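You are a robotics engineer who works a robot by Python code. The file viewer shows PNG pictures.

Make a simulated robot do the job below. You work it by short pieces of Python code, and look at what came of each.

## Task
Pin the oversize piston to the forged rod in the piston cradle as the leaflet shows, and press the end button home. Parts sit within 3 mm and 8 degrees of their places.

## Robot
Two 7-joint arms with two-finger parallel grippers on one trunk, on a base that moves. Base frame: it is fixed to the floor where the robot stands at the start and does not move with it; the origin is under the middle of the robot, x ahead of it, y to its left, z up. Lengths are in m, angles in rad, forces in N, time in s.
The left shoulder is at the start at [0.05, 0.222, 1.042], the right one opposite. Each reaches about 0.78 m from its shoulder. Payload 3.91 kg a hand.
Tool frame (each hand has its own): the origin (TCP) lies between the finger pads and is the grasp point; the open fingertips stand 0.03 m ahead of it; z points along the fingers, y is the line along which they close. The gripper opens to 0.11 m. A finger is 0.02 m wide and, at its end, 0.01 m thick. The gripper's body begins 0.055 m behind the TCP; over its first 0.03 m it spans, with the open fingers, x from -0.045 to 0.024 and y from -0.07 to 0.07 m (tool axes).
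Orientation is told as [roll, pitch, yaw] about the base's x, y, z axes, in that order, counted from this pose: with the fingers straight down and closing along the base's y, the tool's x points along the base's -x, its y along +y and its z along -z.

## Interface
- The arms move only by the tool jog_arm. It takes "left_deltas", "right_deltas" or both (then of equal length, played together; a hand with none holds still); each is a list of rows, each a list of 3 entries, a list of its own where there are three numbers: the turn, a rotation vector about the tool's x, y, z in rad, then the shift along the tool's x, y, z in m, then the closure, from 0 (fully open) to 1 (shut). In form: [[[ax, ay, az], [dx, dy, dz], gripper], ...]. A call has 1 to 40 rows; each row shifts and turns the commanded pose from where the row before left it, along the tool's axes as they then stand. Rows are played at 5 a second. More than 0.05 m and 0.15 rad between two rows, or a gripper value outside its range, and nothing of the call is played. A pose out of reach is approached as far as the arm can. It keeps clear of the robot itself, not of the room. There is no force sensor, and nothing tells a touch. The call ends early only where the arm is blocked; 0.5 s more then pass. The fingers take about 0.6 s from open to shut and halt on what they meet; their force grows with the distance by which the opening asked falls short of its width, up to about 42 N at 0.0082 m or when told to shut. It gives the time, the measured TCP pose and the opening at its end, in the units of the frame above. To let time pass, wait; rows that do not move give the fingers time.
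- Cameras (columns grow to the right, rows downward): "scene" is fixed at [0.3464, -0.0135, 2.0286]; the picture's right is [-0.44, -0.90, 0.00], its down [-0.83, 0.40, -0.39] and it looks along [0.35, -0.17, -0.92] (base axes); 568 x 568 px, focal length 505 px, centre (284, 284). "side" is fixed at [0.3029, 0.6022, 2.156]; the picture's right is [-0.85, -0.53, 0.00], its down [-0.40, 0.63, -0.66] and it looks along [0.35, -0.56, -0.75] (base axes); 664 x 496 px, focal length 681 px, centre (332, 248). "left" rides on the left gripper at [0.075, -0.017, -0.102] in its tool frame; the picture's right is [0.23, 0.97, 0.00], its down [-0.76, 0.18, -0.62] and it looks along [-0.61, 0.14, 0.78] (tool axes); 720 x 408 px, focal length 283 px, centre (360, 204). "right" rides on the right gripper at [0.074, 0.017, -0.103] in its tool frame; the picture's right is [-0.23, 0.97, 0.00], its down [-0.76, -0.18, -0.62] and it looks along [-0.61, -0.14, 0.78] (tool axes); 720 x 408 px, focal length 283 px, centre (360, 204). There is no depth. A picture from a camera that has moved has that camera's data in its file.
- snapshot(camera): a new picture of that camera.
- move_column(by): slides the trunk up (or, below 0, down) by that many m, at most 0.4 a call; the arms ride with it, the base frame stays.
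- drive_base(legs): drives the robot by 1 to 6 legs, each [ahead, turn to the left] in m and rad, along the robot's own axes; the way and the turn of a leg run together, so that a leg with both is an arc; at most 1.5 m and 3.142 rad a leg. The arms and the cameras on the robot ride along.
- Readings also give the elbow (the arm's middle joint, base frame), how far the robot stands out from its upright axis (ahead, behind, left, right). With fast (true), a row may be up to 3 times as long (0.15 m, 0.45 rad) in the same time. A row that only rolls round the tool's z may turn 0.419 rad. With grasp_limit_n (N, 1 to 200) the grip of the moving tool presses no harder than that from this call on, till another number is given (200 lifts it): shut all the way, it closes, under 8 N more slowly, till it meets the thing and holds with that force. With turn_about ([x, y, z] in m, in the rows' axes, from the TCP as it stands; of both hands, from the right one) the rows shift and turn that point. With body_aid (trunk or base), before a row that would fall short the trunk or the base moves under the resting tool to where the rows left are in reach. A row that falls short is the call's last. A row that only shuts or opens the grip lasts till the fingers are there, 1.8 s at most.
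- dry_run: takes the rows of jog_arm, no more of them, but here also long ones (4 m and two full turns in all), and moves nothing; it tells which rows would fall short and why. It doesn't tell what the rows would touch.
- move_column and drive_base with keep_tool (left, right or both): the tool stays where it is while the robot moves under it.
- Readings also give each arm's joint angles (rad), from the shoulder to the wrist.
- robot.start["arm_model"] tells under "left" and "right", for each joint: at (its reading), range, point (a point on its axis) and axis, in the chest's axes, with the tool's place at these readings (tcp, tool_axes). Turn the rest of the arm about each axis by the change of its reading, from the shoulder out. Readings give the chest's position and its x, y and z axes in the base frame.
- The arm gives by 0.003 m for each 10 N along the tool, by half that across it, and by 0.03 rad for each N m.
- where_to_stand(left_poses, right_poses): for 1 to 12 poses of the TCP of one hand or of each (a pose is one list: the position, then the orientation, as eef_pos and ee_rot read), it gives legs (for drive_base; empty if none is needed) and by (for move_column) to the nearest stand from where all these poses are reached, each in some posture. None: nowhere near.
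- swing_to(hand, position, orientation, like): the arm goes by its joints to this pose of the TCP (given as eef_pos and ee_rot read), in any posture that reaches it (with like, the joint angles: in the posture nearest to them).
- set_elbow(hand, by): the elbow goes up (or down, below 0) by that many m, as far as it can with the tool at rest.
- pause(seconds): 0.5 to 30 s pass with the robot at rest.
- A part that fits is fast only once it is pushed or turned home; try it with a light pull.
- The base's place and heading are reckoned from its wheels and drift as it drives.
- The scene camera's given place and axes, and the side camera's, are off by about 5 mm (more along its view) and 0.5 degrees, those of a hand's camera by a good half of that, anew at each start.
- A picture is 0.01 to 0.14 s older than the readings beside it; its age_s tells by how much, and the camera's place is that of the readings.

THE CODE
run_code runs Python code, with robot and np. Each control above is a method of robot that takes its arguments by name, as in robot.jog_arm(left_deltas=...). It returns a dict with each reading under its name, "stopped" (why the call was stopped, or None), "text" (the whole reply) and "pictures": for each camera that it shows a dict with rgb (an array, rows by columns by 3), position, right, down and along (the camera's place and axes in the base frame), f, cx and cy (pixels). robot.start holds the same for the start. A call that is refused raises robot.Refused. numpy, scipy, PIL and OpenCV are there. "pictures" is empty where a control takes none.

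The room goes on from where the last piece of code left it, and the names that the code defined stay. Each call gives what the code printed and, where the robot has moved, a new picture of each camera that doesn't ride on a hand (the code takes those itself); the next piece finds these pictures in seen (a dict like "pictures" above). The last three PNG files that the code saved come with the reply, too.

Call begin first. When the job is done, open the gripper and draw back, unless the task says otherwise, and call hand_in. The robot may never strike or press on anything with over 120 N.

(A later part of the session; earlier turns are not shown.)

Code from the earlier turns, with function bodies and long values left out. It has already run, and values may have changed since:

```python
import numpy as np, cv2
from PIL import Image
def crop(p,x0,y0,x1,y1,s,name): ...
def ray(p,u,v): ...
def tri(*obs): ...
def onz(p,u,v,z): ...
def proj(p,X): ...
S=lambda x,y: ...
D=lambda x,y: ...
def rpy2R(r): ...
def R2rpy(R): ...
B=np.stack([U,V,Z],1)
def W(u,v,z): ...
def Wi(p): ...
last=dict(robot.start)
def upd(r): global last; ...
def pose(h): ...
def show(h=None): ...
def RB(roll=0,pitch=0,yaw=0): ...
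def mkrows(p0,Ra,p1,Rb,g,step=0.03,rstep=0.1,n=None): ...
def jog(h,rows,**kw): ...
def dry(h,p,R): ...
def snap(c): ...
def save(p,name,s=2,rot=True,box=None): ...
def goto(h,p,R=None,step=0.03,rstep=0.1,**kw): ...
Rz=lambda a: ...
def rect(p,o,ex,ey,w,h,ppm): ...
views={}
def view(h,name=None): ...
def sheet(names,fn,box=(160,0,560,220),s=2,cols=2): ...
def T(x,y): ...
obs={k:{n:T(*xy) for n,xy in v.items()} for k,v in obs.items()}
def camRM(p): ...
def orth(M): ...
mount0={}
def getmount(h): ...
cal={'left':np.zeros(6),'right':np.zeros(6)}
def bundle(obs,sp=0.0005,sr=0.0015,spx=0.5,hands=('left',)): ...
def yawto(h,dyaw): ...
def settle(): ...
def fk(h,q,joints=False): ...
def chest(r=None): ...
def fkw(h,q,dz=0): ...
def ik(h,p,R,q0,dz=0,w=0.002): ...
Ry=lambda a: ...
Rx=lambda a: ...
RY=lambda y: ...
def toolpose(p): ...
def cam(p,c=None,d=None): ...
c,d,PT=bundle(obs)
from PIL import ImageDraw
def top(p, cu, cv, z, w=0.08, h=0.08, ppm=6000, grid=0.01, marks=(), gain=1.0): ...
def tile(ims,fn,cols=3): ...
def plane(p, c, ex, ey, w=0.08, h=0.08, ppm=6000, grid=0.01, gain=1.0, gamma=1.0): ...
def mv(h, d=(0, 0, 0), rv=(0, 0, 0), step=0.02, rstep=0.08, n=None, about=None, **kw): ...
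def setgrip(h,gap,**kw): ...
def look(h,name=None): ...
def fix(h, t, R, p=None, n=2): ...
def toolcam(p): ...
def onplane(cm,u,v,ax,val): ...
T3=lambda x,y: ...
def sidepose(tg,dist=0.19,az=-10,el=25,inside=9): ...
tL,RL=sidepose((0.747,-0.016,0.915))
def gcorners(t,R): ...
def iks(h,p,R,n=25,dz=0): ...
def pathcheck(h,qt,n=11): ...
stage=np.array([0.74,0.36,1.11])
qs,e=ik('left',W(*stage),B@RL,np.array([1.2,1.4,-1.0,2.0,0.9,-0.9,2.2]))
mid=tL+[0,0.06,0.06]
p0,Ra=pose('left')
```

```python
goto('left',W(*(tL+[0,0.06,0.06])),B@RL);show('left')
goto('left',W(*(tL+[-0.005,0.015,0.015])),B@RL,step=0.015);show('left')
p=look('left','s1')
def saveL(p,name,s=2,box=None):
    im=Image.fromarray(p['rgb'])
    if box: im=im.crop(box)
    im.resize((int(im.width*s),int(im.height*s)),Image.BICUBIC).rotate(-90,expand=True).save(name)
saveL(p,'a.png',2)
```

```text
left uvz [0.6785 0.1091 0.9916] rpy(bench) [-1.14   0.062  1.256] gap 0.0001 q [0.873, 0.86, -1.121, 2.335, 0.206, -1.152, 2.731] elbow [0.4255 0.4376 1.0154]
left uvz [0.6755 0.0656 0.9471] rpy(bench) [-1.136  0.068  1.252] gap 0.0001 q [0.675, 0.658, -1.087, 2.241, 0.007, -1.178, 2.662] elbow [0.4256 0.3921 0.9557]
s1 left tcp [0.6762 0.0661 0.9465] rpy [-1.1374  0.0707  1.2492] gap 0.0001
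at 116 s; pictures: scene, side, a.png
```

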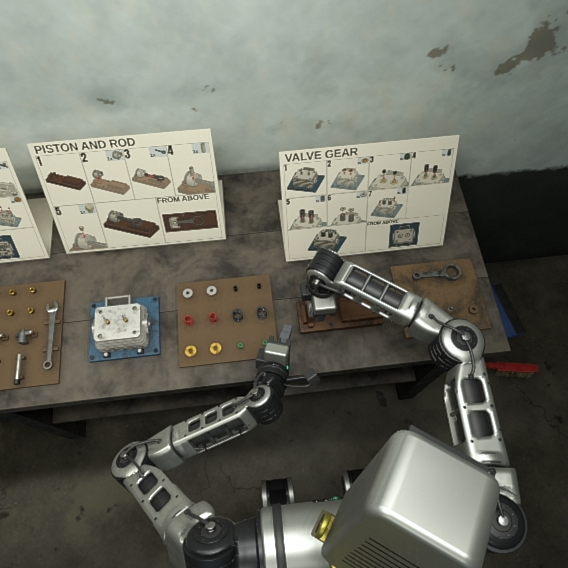

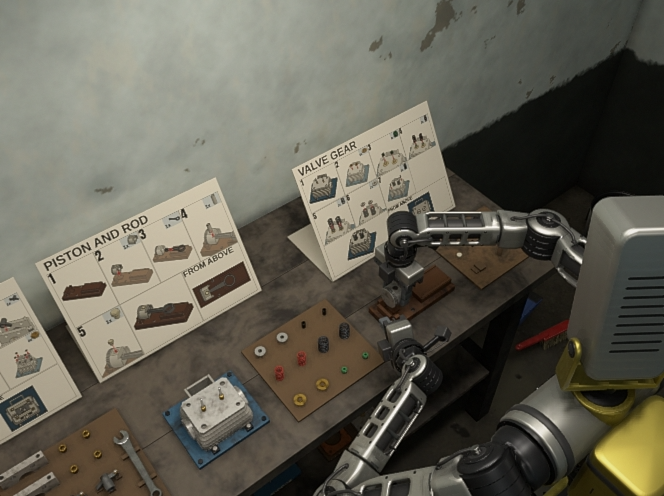

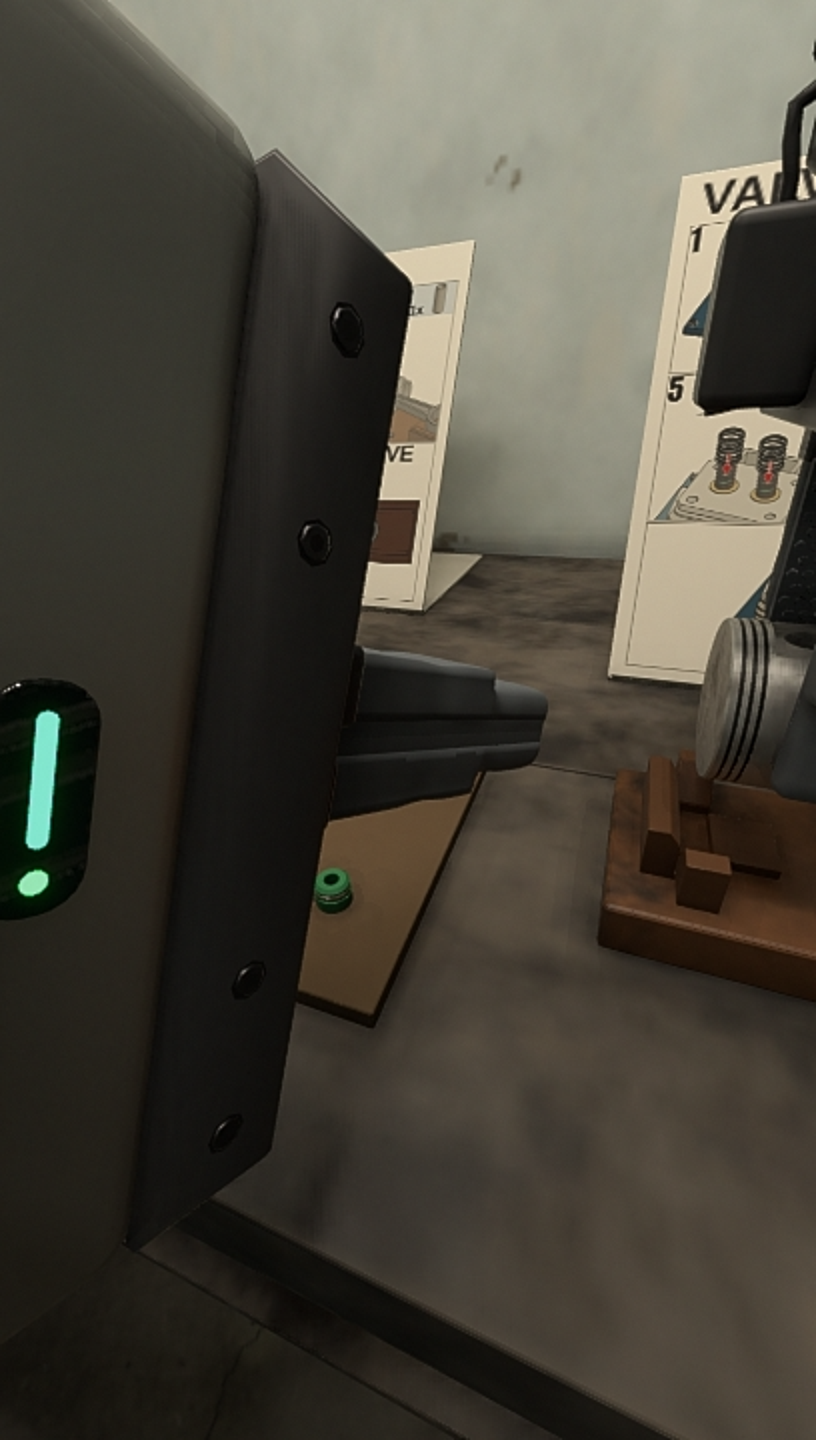

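```python
goto('left',W(0.672,0.038,0.937),B@RL,step=0.012)
p=look('left','s2');saveL(p,'a.png',4,box=(220,0,520,170))
def overlay(p,lines,name,s=5,box=None,rot=None,gamma=0.8,col=(255,0,0),ret=False):
    if isinstance(p,str): p=views[p]
    cm=cam(p)
    if box is None:
        uv=np.concatenate([proj(cm,np.array(l)) for l in lines]);box=(int(uv[:,0].min()-15),int(uv[:,1].min()-15),int(uv[:,0].max()+15),int(uv[:,1].max()+15))
    im=Image.fromarray(((p['rgb']/255.)**gamma*255).astype(np.uint8)).crop(box);im=im.resize((int(im.width*s),int(im.height*s)),Image.BICUBIC);dr=ImageDraw.Draw(im)
    for l in lines:
        uv=(proj(cm,np.array(l))-box[:2])*s
        if len(uv)==1: x,y=uv[0];dr.line([x-4,y,x+4,y],fill=col);dr.line([x,y-4,x,y+4],fill=col)
        else: dr.line([tuple(x) for x in uv],fill=col)
    im=im.rotate((-90 if p['hand']=='left' else 180) if rot is None else rot,expand=True)
    if name: im.save(name)
    return im
def circ(c,r,ax=2,n=48):
    t=np.linspace(0,2*np.pi,n+1);o=np.tile(np.array(c,float),(n+1,1));i,j=[k for k in range(3) if k!=ax];o[:,i]+=r*np.cos(t);o[:,j]+=r*np.sin(t);return o
cr=[[PT[k] for k in ['pwN','pwF','prF','prN','pwN']],circ(PT['sN'],0.0042),circ(PT['sF'],0.0042),[PT['plN']],[PT['plF']],[PT['g']],[PT['tN'],PT['tF']]]
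def pist(b):
    b=np.array(b,float);return [circ(b,0.0063),circ(b+[0,0.0208,-0.0205],0.0245,1)]
tp,Rt=toolpose(views['p6']);b=tp+Rt@[-0.0035,0,-0.0003];print(b)
overlay('s2',cr+pist(b),'b.png',5,box=(270,0,480,170))
overlay('p6',cr+pist(b),'c.png',4,box=(260,0,460,230))
```

```text
s2 left tcp [0.6717 0.0386 0.9386] rpy [-1.1356  0.0694  1.2482] gap 0.0001
[ 0.7498 -0.0182  0.946 ]
at 117 s; pictures: scene, side, a.png, b.png, c.png
```

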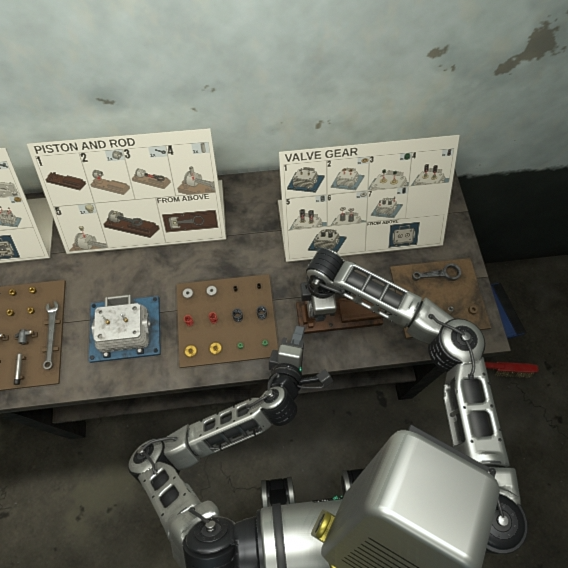

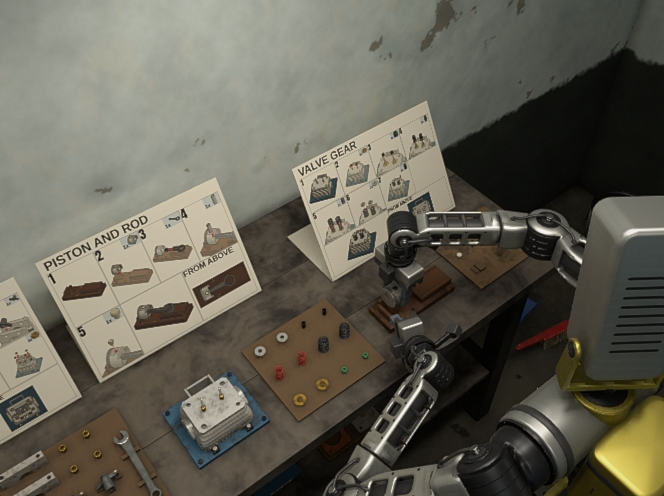

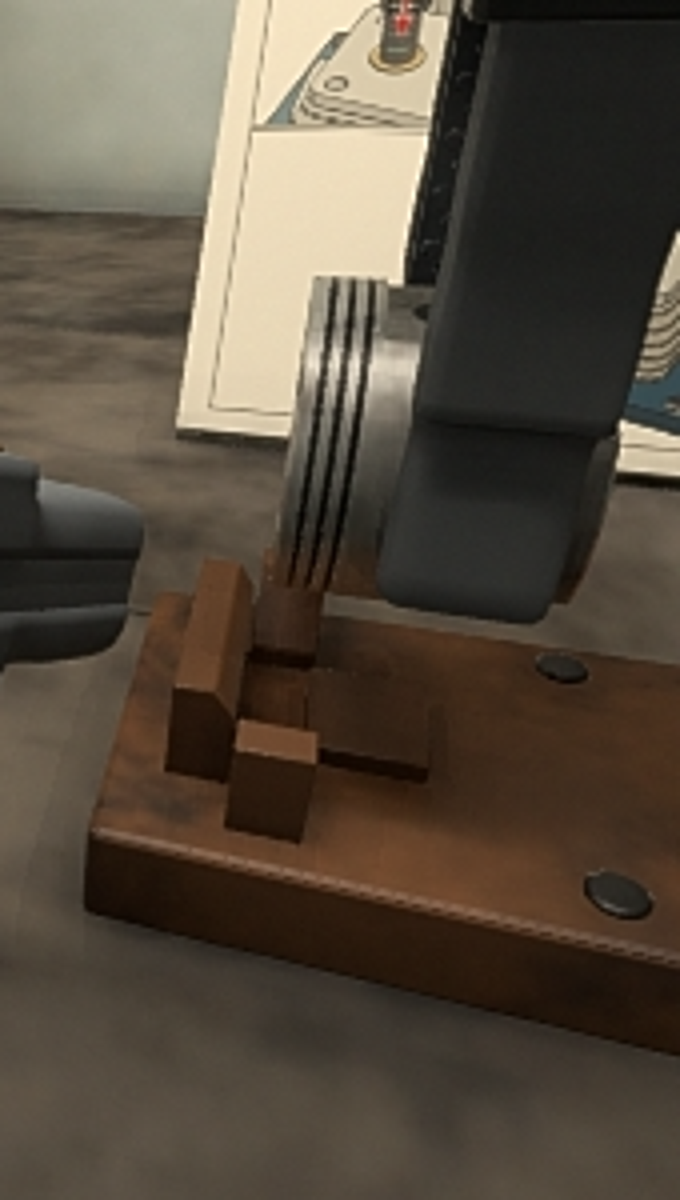

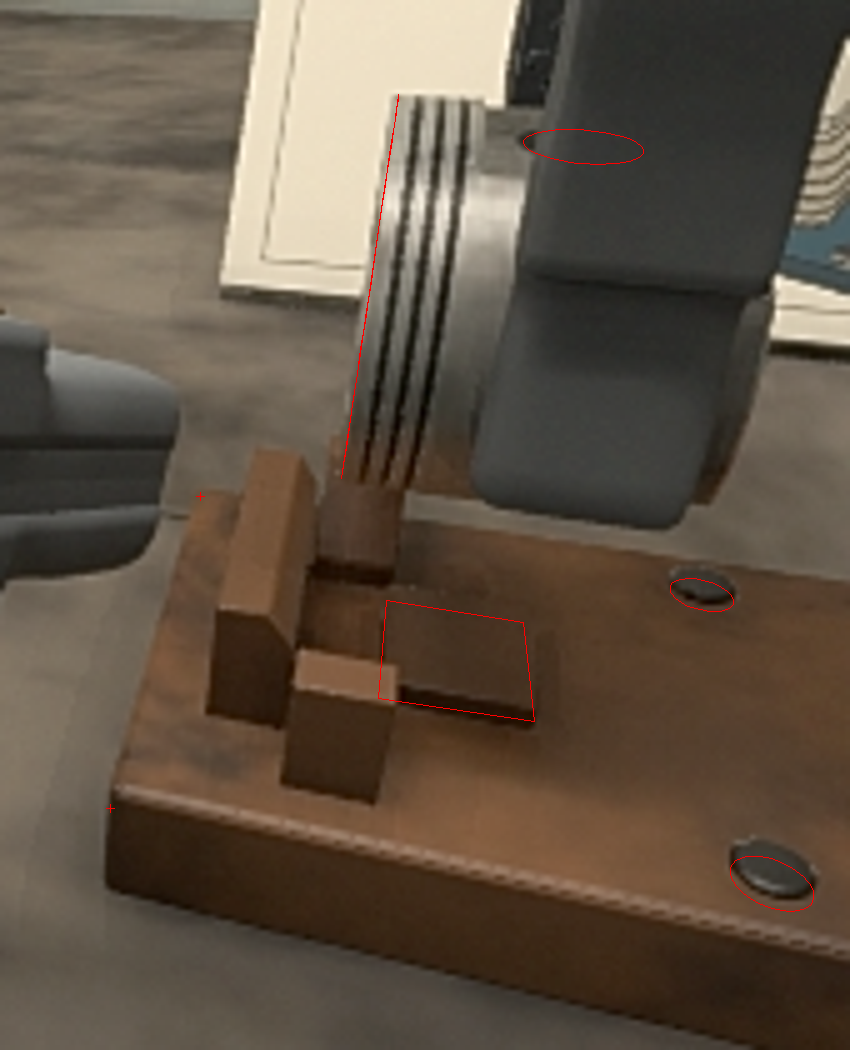

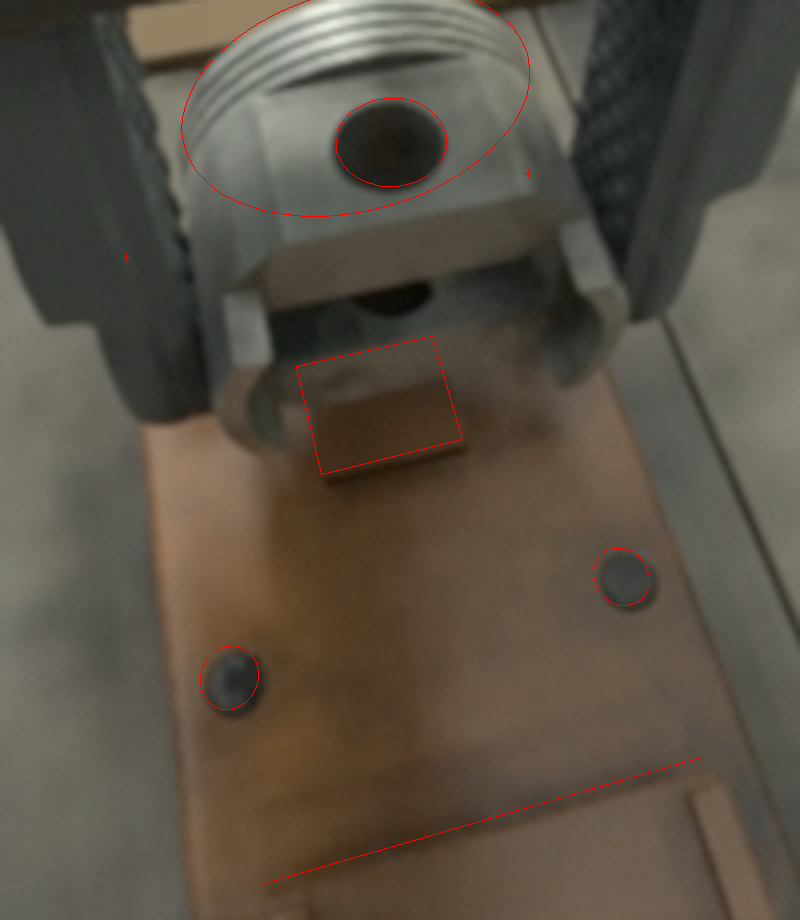

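```python
mv('right',(-0.0019,0.001,-0.004),(0,0,0.003),n=2)
mv('right',(0,0,-0.023),step=0.005)
p=look('right','p7');pl=view('left','s3')
tp,Rt=toolpose(p);b=tp+Rt@[-0.0035,0,-0.0003];print(b)
overlay('s3',cr+pist(b),'b.png',5,box=(270,0,480,170))
overlay('p7',cr+pist(b),'c.png',4,box=(260,0,460,230))
```

```text
p7 right tcp [ 0.7473 -0.0208  0.9186] rpy [ 0.0054 -0.0017  1.5854] gap 0.0491
[ 0.7472 -0.0173  0.9189]
at 120 s; pictures: scene, side, b.png, c.png
```

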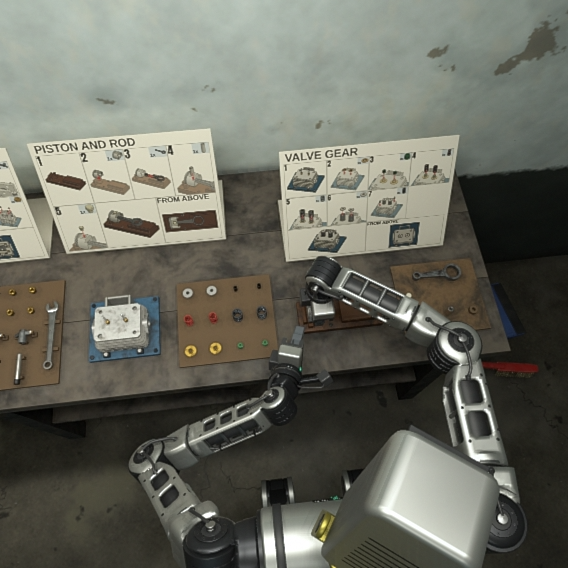

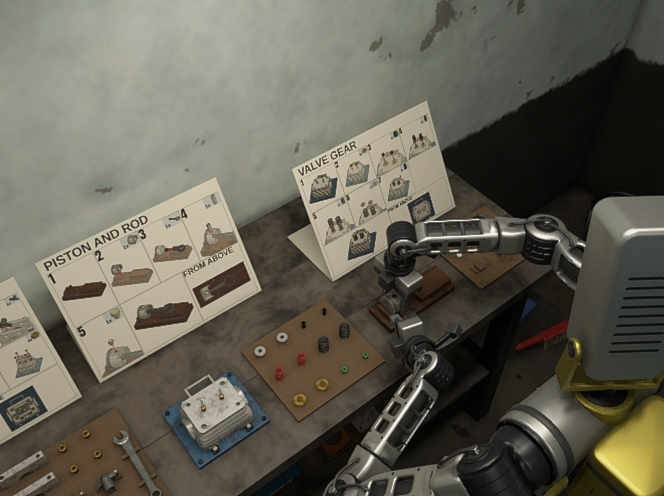

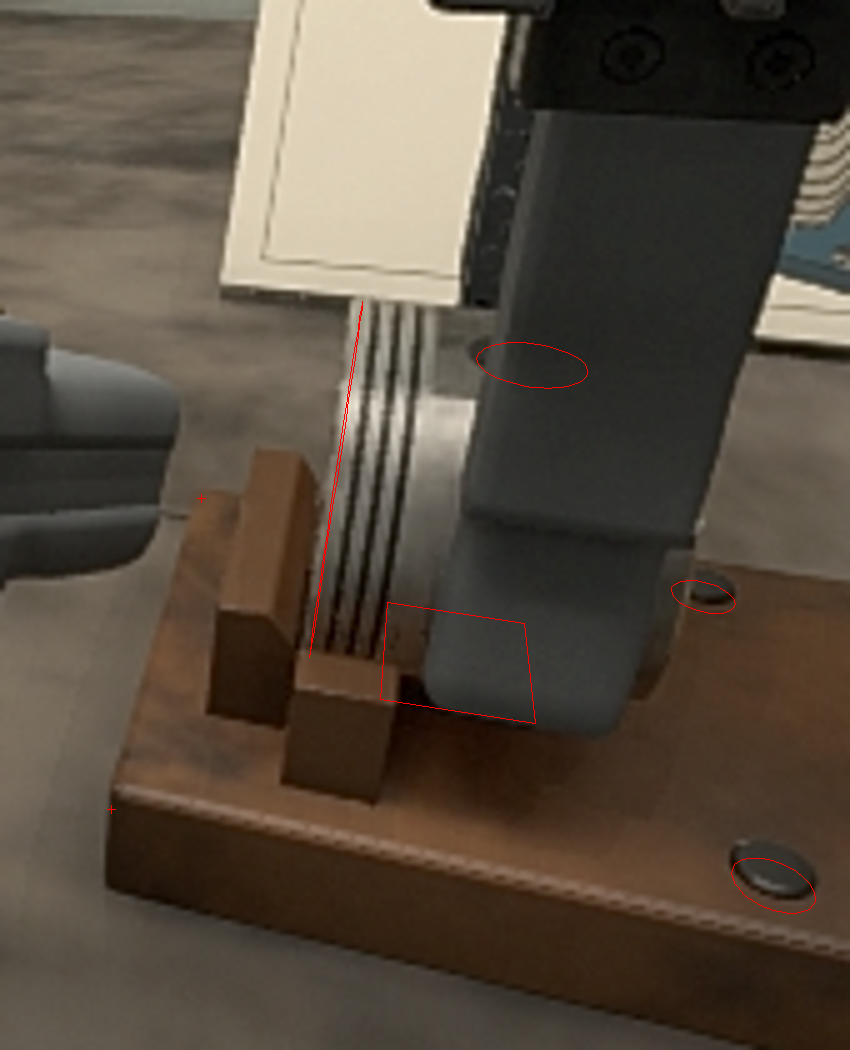

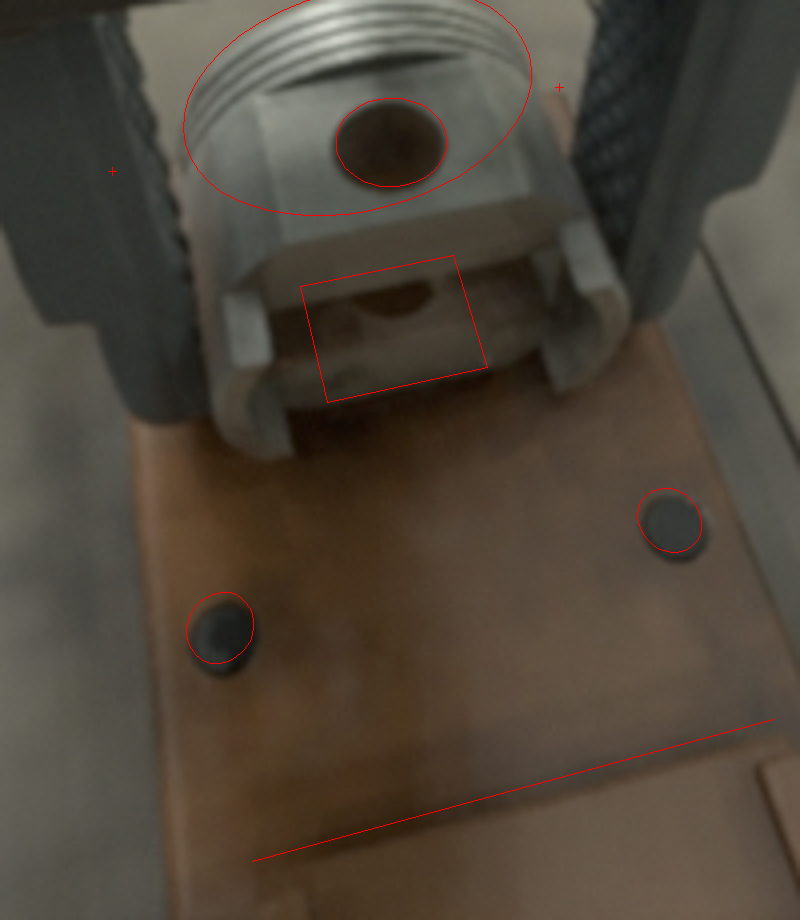

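```python
def gray(p): return cv2.cvtColor(p['rgb'],cv2.COLOR_RGB2GRAY).astype(np.float32)
def track(p0,p1,box,search=25):
    x0,y0,x1,y1=box;a=gray(p0)[y0:y1,x0:x1];X0,Y0=max(0,x0-search),max(0,y0-search);b=gray(p1)[Y0:y1+search,X0:x1+search]
    m=cv2.matchTemplate(b,a,cv2.TM_CCOEFF_NORMED);_,s,_,(x,y)=cv2.minMaxLoc(m)
    def sub(l,c,r): dd=l-2*c+r;return 0 if dd==0 else 0.5*(l-r)/dd
    dx=sub(*m[y,x-1:x+2]) if 0<x<m.shape[1]-1 else 0;dy=sub(*m[y-1:y+2,x]) if 0<y<m.shape[0]-1 else 0
    return np.array([X0+x+dx-x0,Y0+y+dy-y0,s]).round(2)
ref=views['s3'];refR=views['p7']
print(proj(cam(ref),b+[0,0.015,0.003]))
bx=(333,78,362,104);fb=(370,35,385,80)
for i in range(6):
    mv('right',(0,0,-0.001),n=1);settle();pl=view('left');pr=view('right')
    print(i,'z',toolpose(pr)[0],'piston',track(ref,pl,bx),'finger',track(ref,pl,(270,5,300,70)) ,'inhand',track(refR,pr,(330,170,400,215)),'screw',track(refR,pr,(390,58,420,86)))
overlay(pl,cr,'b.png',5,box=(270,0,480,170))
```

```text
[335.9306  88.6022]
0 z [ 0.7472 -0.0203  0.9174] piston [1.42 0.01 0.98] finger [2.9  0.35 0.91] inhand [ 0.22 -0.06  0.97] screw [-0.66  0.84  0.74]
1 z [ 0.7473 -0.0202  0.9171] piston [1.2  0.1  0.95] finger [4.06 0.82 0.94] inhand [ 0.21 -0.07  0.97] screw [-0.45  0.85  0.75]
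2 z [ 0.7471 -0.0202  0.9152] piston [5.6  0.87 0.91] finger [7.15 1.31 0.88] inhand [-0.   -0.04  1.  ] screw [0.8  1.55 0.98]
3 z [ 0.7471 -0.0202  0.915 ] piston [5.29 0.89 0.95] finger [8.21 1.75 0.89] inhand [ 0.2  -0.07  0.97] screw [0.19 1.54 0.8 ]
4 z [ 0.7471 -0.0202  0.915 ] piston [5.43 0.84 0.94] finger [8.3  1.52 0.87] inhand [ 0.18 -0.08  0.97] screw [0.13 1.57 0.8 ]
5 z [ 0.7471 -0.0202  0.915 ] piston [5.36 0.86 0.94] finger [8.38 1.6  0.87] inhand [ 0.2  -0.07  0.97] screw [0.13 1.54 0.8 ]
at 125 s; pictures: scene, side, b.png
```

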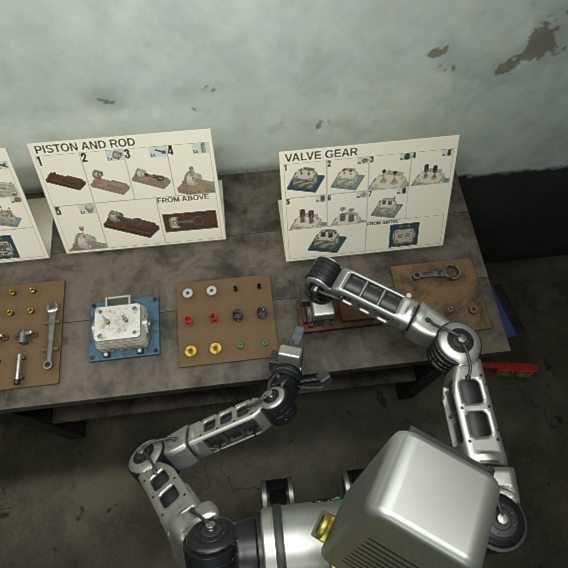

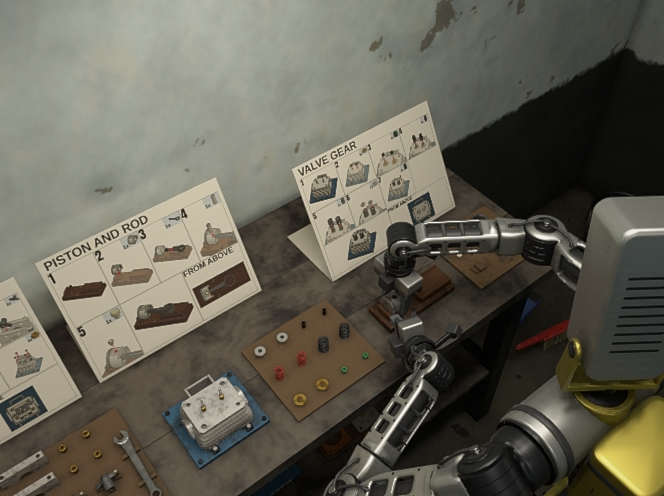

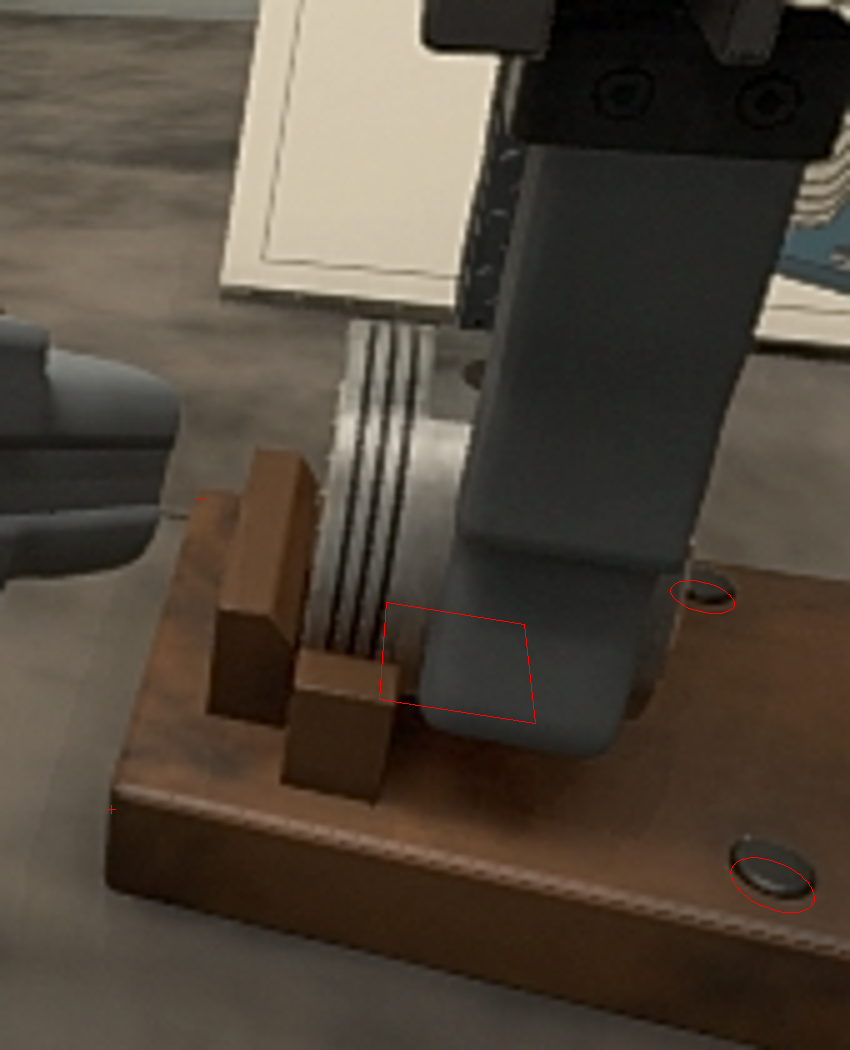

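```python
mv('right',(0,0,0.0015),n=1);settle();a0=view('left')
setgrip('right',0.054);setgrip('right',0.068);settle();a1=view('left')
print(track(a0,a1,(336,78,365,104)))
mv('right',(0,0,0.05),step=0.01)
p=look('right','p8');pl=view('left','s4')
b=np.array([0.7472,-0.016,0.9145])
overlay('s4',cr+pist(b),'b.png',5,box=(270,0,480,170))
overlay('p8',cr+pist(b),'c.png',4,box=(260,0,460,230))
```

```text
[ 0.51 -0.03  0.97]
p8 right tcp [ 0.7474 -0.019   0.9641] rpy [ 0.0073 -0.0042  1.5864] gap 0.0678
at 130 s; pictures: scene, side, b.png, c.png
```

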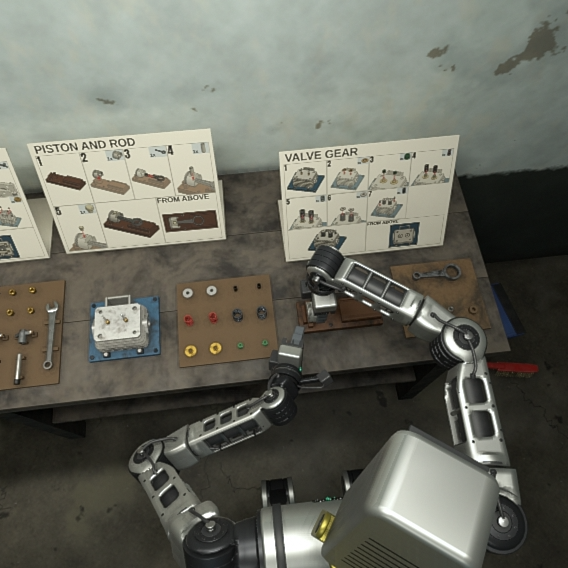

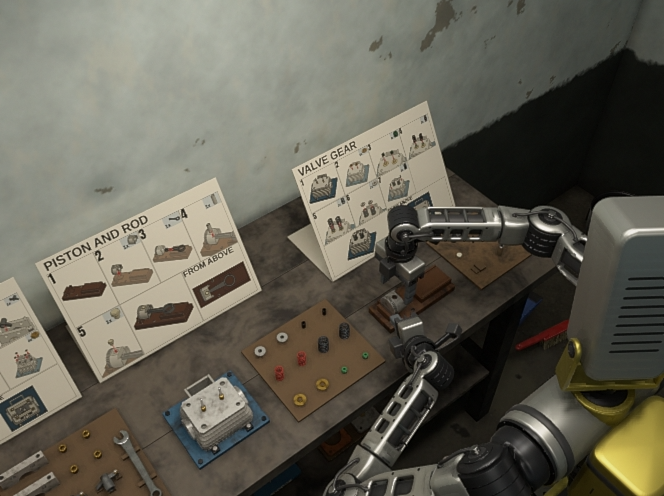

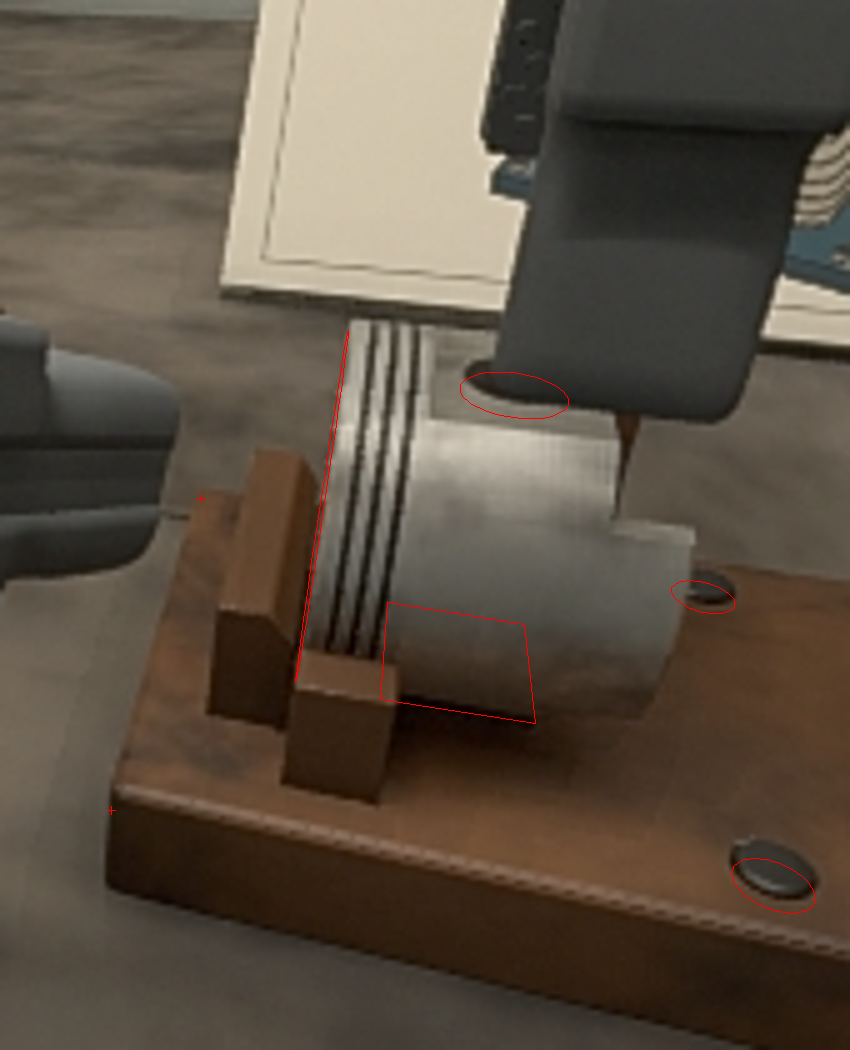

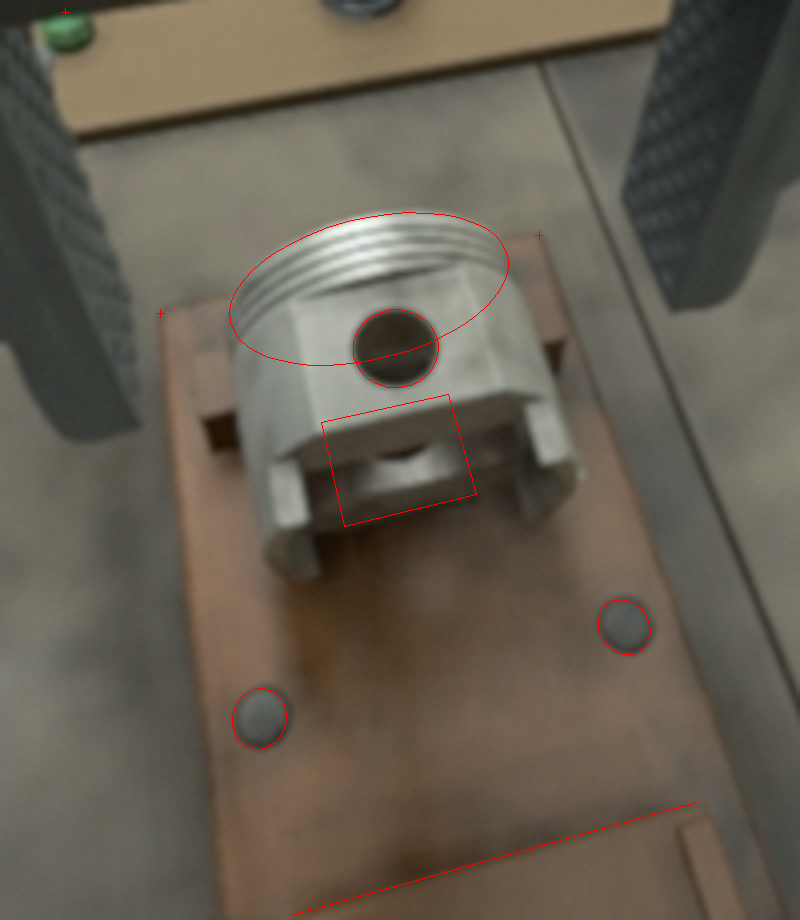

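```python
plan=[('q1',(0.747,-0.055,0.965),RY(90)@Ry(-0.35)),('q2',(0.747,-0.055,0.94),RY(90)@Ry(-0.8)),('q3',(0.765,-0.07,0.94),RY(110)@Ry(-0.7)),('q4',(0.747,-0.13,0.95),RY(90)@Ry(-0.7))]
for n,t,R in plan:
    tt=np.array(t);print('cam',tt+(B.T@R)@mount0['right'][0],'low',gcorners(tt,B.T@R)[:,2].min())
    goto('right',W(*t),R,rstep=0.1,step=0.02);p=look('right',n)
    if n=='q1': pl=view('left','s5')
sheet(['q1','q2','q3','q4'],'a.png')
pl=view('left','s6');overlay('s6',cr+pist(b),'b.png',5,box=(270,0,480,170))
```

```text
cam [ 0.7291 -0.1592  1.035 ] low 1.0084359518276749
q1 right tcp [ 0.746  -0.0586  0.965 ] rpy [-0.0064 -0.3529  1.5705] gap 0.0678
cam [ 0.7291 -0.1793  0.9577] low 0.9611023228325055
q2 right tcp [ 0.747  -0.0555  0.9407] rpy [-0.004  -0.7988  1.571 ] gap 0.0678
cam [ 0.7899 -0.1907  0.97  ] low 0.9666050958069422
q3 right tcp [ 0.7636 -0.0691  0.9392] rpy [ 0.0077 -0.7027  1.9174] gap 0.0678
cam [ 0.7291 -0.2519  0.98  ] low 0.9766050958069422
q4 right tcp [ 0.748  -0.1312  0.9504] rpy [-0.0033 -0.6929  1.5774] gap 0.0678
at 137 s; pictures: scene, side, a.png, b.png
```

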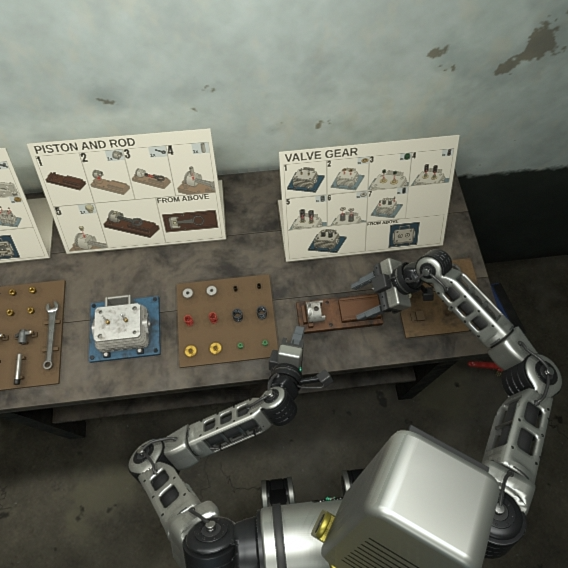

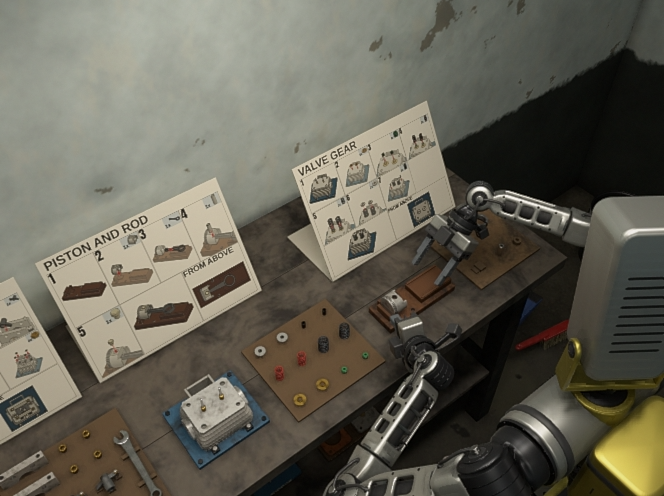

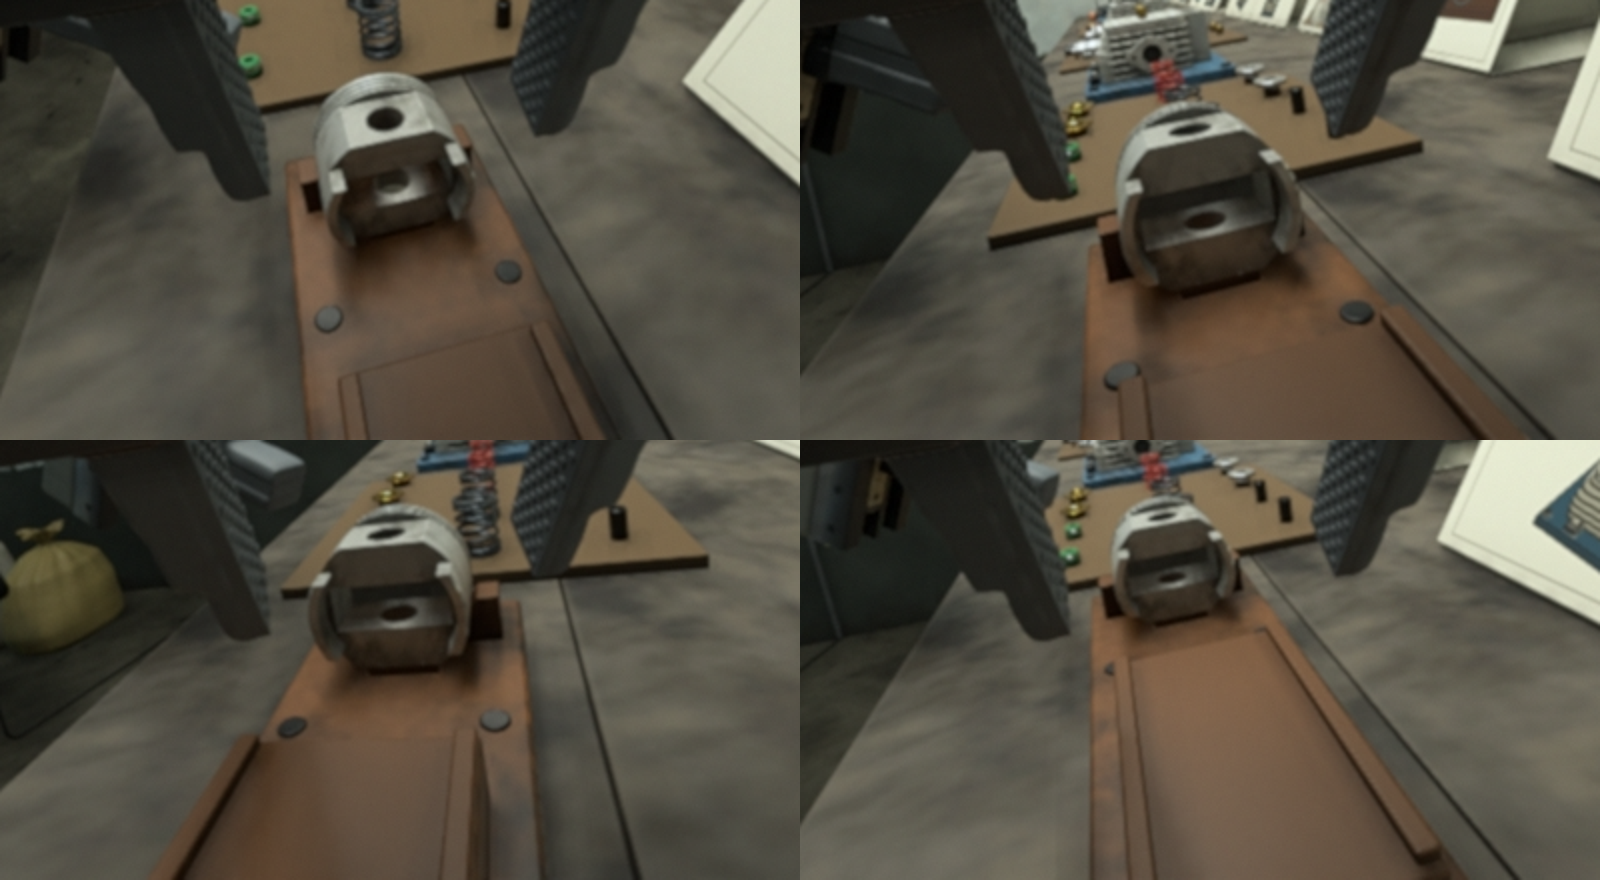

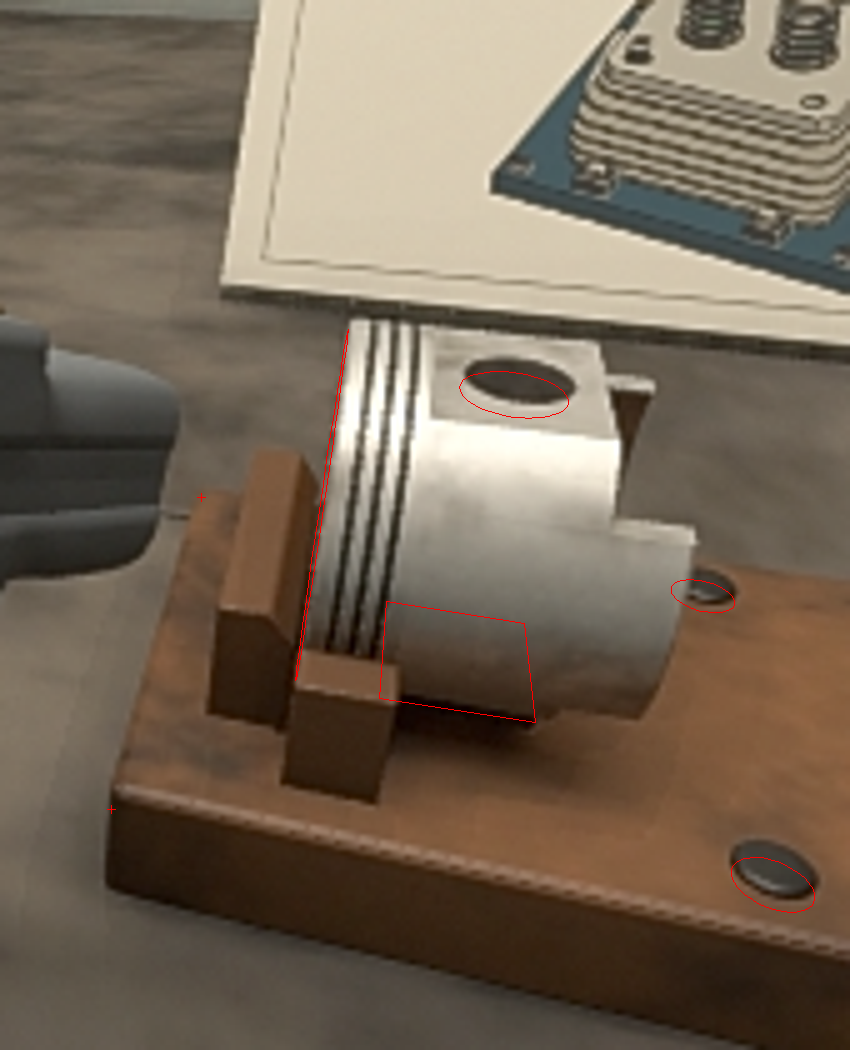

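```python
o3={'q1':dict(sN=(328,318),sF=(508,271),B=(385,119),LB=(393,185)),'q2':dict(sF=(1356,311),B=(1190,129),LB=(1205,220),prN=(1181,292),prF=(1259,273)),'q3':dict(sN=(291,726),sF=(495,718),B=(383,533),LB=(400,612)),}
o3['q2'].pop('prN');o3['q2'].pop('prF')
for k,v in o3.items(): obs[k]={n:T(*xy) for n,xy in v.items()}
TL=lambda X,Y:(270+Y/5,170-X/5);TR=lambda X,Y:(460-X/4,230-Y/4)
obs['s6']={n:TL(*xy) for n,xy in dict(B=(520,380),sN=(772,866),sF=(701,583),prN=(536,708),plN=(113,793)).items()}
obs['p8']={n:TR(*xy) for n,xy in dict(B=(395,347),sN=(261,716),sF=(625,624),plN=(163,313)).items()}
obs['p6']={n:TR(*xy) for n,xy in dict(sN=(234,683),sF=(627,581),prN=(325,478),prF=(467,443)).items()}
obs['p7']={n:TR(*xy) for n,xy in dict(sN=(223,637),sF=(674,526)).items()}
obs['p1']={n:T3(*xy) for n,xy in dict(bore=(713,253),se=(1160,268),mB=(1149,93)).items()}
obs['p2']={n:T3(*xy) for n,xy in dict(bore=(713,111),se=(1267,159),pin=(852,661)).items()}
for k in views: views[k].pop('d',None)
c,d,PT=bundle(obs)
cal['left']=c[0];cal['right']=c[1]
for k in d: views[k]['d']=d[k]
for k in d: print(k,(d[k]*1000).round(1),{n:tuple(np.round(proj(cam(k),PT[n])-obs[k][n],1).tolist()) for n in obs[k] if np.abs(proj(cam(k),PT[n])-obs[k][n]).max()>0.9})
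for k in PT: print(k,PT[k])
tile([plane(k,(0.747,PT['B'][1]-0.0107,0.892),(1,0,0),(0,0,-1),gamma=0.65) for k in ['q1','q2','q3']],'a.png')
tile([top(k,0.747,-0.125,z,w=0.14,h=0.09,ppm=5000,gain=1.3) for k,z in [('c6',0.886),('r1',0.886),('r4',0.886),('c3',0.886)]],'b.png',2)
```

```text
rms px 0.3891210813026668 max 2.4252246179368058
cal [[-4.2238 -0.252  -2.7252 -0.2144  1.6264  5.1053]
 [-2.0719 -1.2724 -2.5185 -5.1368 -0.7024  1.8691]] 
sd [0.7825 0.8485 1.0091 3.2189 3.3617 3.1355 0.594  0.474  0.8494 2.7598
 2.2542 2.3252]
c2 [ 0.6 -0.2  0.1 -0.  -0.3 -0.2] {'pwF': (-0.2, -1.5)}
c3 [ 0.5 -0.  -0.1 -0.  -0.5 -0. ] {}
c4 [-0.6 -0.2  0.2 -0.1  0.5  1.5] {'prN': (-0.9, -0.2), 'g': (1.0, -0.3)}
c5 [-0.7  0.2  0.4  0.2  0.4 -0.9] {'pwN': (1.5, 0.8)}
c6 [-0.6 -0.2 -0.2 -0.4  0.3 -0.1] {}
c7 [-0.3 -0.5 -0.2 -0.6  0.1 -0.1] {'pwF': (1.1, 0.1), 'prN': (-0.9, 0.3), 'tF': (2.4, 0.1)}
c8 [-0.   0.1 -0.2  0.2  0.2 -0.1] {'prF': (-1.0, -0.6)}
m1 [-0.   0.4 -0.2  0.2  0.3  0.6] {}
m2 [-0.4 -0.8 -0.3 -0.4  0.2 -1.3] {}
m3 [ 0.1 -0.4  0.4 -0.2 -0.2  0.3] {'btn': (-0.3, -1.2)}
m4 [ 0.4 -0.1 -0.3 -0.1 -0.5  0. ] {}
m5 [ 0.5  0.2 -0.1  0.3 -0.2  0.5] {}
m6 [-0.1  0.9  0.   0.5  0.2 -0.4] {}
m7 [-0.8 -0.1 -0.   0.   0.2  0.4] {}
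m8 [-0.1  0.3 -0.   0.   0.1  0.7] {}
m9 [-0.1 -0.3 -0.  -0.2 -0.  -0. ] {}
m10 [-0.3 -0.1  0.5  0.1  0.3 -0.3] {}
r1 [ 0.3  0.2  0.2  0.2 -0.2 -0.2] {}
r2 [ 0.1  0.1  0.6  0.  -0.   0.1] {}
r3 [-0.2  0.2 -0.1 -0.   0.  -0.3] {'pwN': (-0.1, -1.5), 'pwF': (1.0, -0.7)}
r4 [ 0.9 -0.6 -0.2 -0.4 -0.4  0. ] {}
r5 [ 1.   0.2 -0.   0.2 -0.3  0.3] {'pwN': (-1.4, 0.1)}
q1 [ 0.1  0.5  0.2  0.4 -0.  -0.1] {'LB': (-0.0, 1.0)}
q2 [ 0.2  0.  -0.  -0.  -0.3  0. ] {}
q3 [ 0.7 -0.  -0.3 -0.1  0.1 -0.3] {'B': (-1.0, 0.2), 'LB': (1.2, -0.3)}
s6 [-0.4 -0.4 -0.2 -0.1  0.3 -0.4] {}
p8 [-0.3 -0.6  0.  -0.1  0.1  0.1] {}
p6 [-0.4  0.5  0.   0.2  0.2 -0.1] {}
p7 [-0.1  0.7  0.1  0.2  0.1 -0.2] {}
p1 [ 0.1  0.4  0.8  0.  -0.4  0. ] {}
p2 [ 0.9 -0.3 -0.3 -0.1  0.3 -0.1] {}
B [ 0.7467 -0.0167  0.9163]
LB [ 0.7468 -0.0185  0.8886]
be [ 0.8262 -0.3813  0.8747]
bore [ 0.72   -0.2765  0.9087]
btn [ 0.7742 -0.2582  0.8712]
g [0.692  0.1132 0.8678]
lb [ 0.7201 -0.278   0.8807]
mA [ 0.6704 -0.2324  0.8584]
mB [ 0.8631 -0.2311  0.8593]
pin [ 0.7208 -0.3462  0.8911]
plF [0.786  0.0251 0.8696]
plN [0.7079 0.0247 0.8685]
prF [ 0.7592 -0.0251  0.873 ]
prN [ 0.7359 -0.0258  0.8736]
pwF [ 0.7589 -0.0062  0.8731]
pwN [ 0.7352 -0.0064  0.8732]
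sF [ 0.7774 -0.0506  0.8708]
sN [ 0.7175 -0.0511  0.8708]
se [ 0.8245 -0.2883  0.8765]
tF [ 0.7761 -0.0775  0.8861]
tN [ 0.7197 -0.0782  0.887 ]
at 137 s; pictures: a.png, b.png
```

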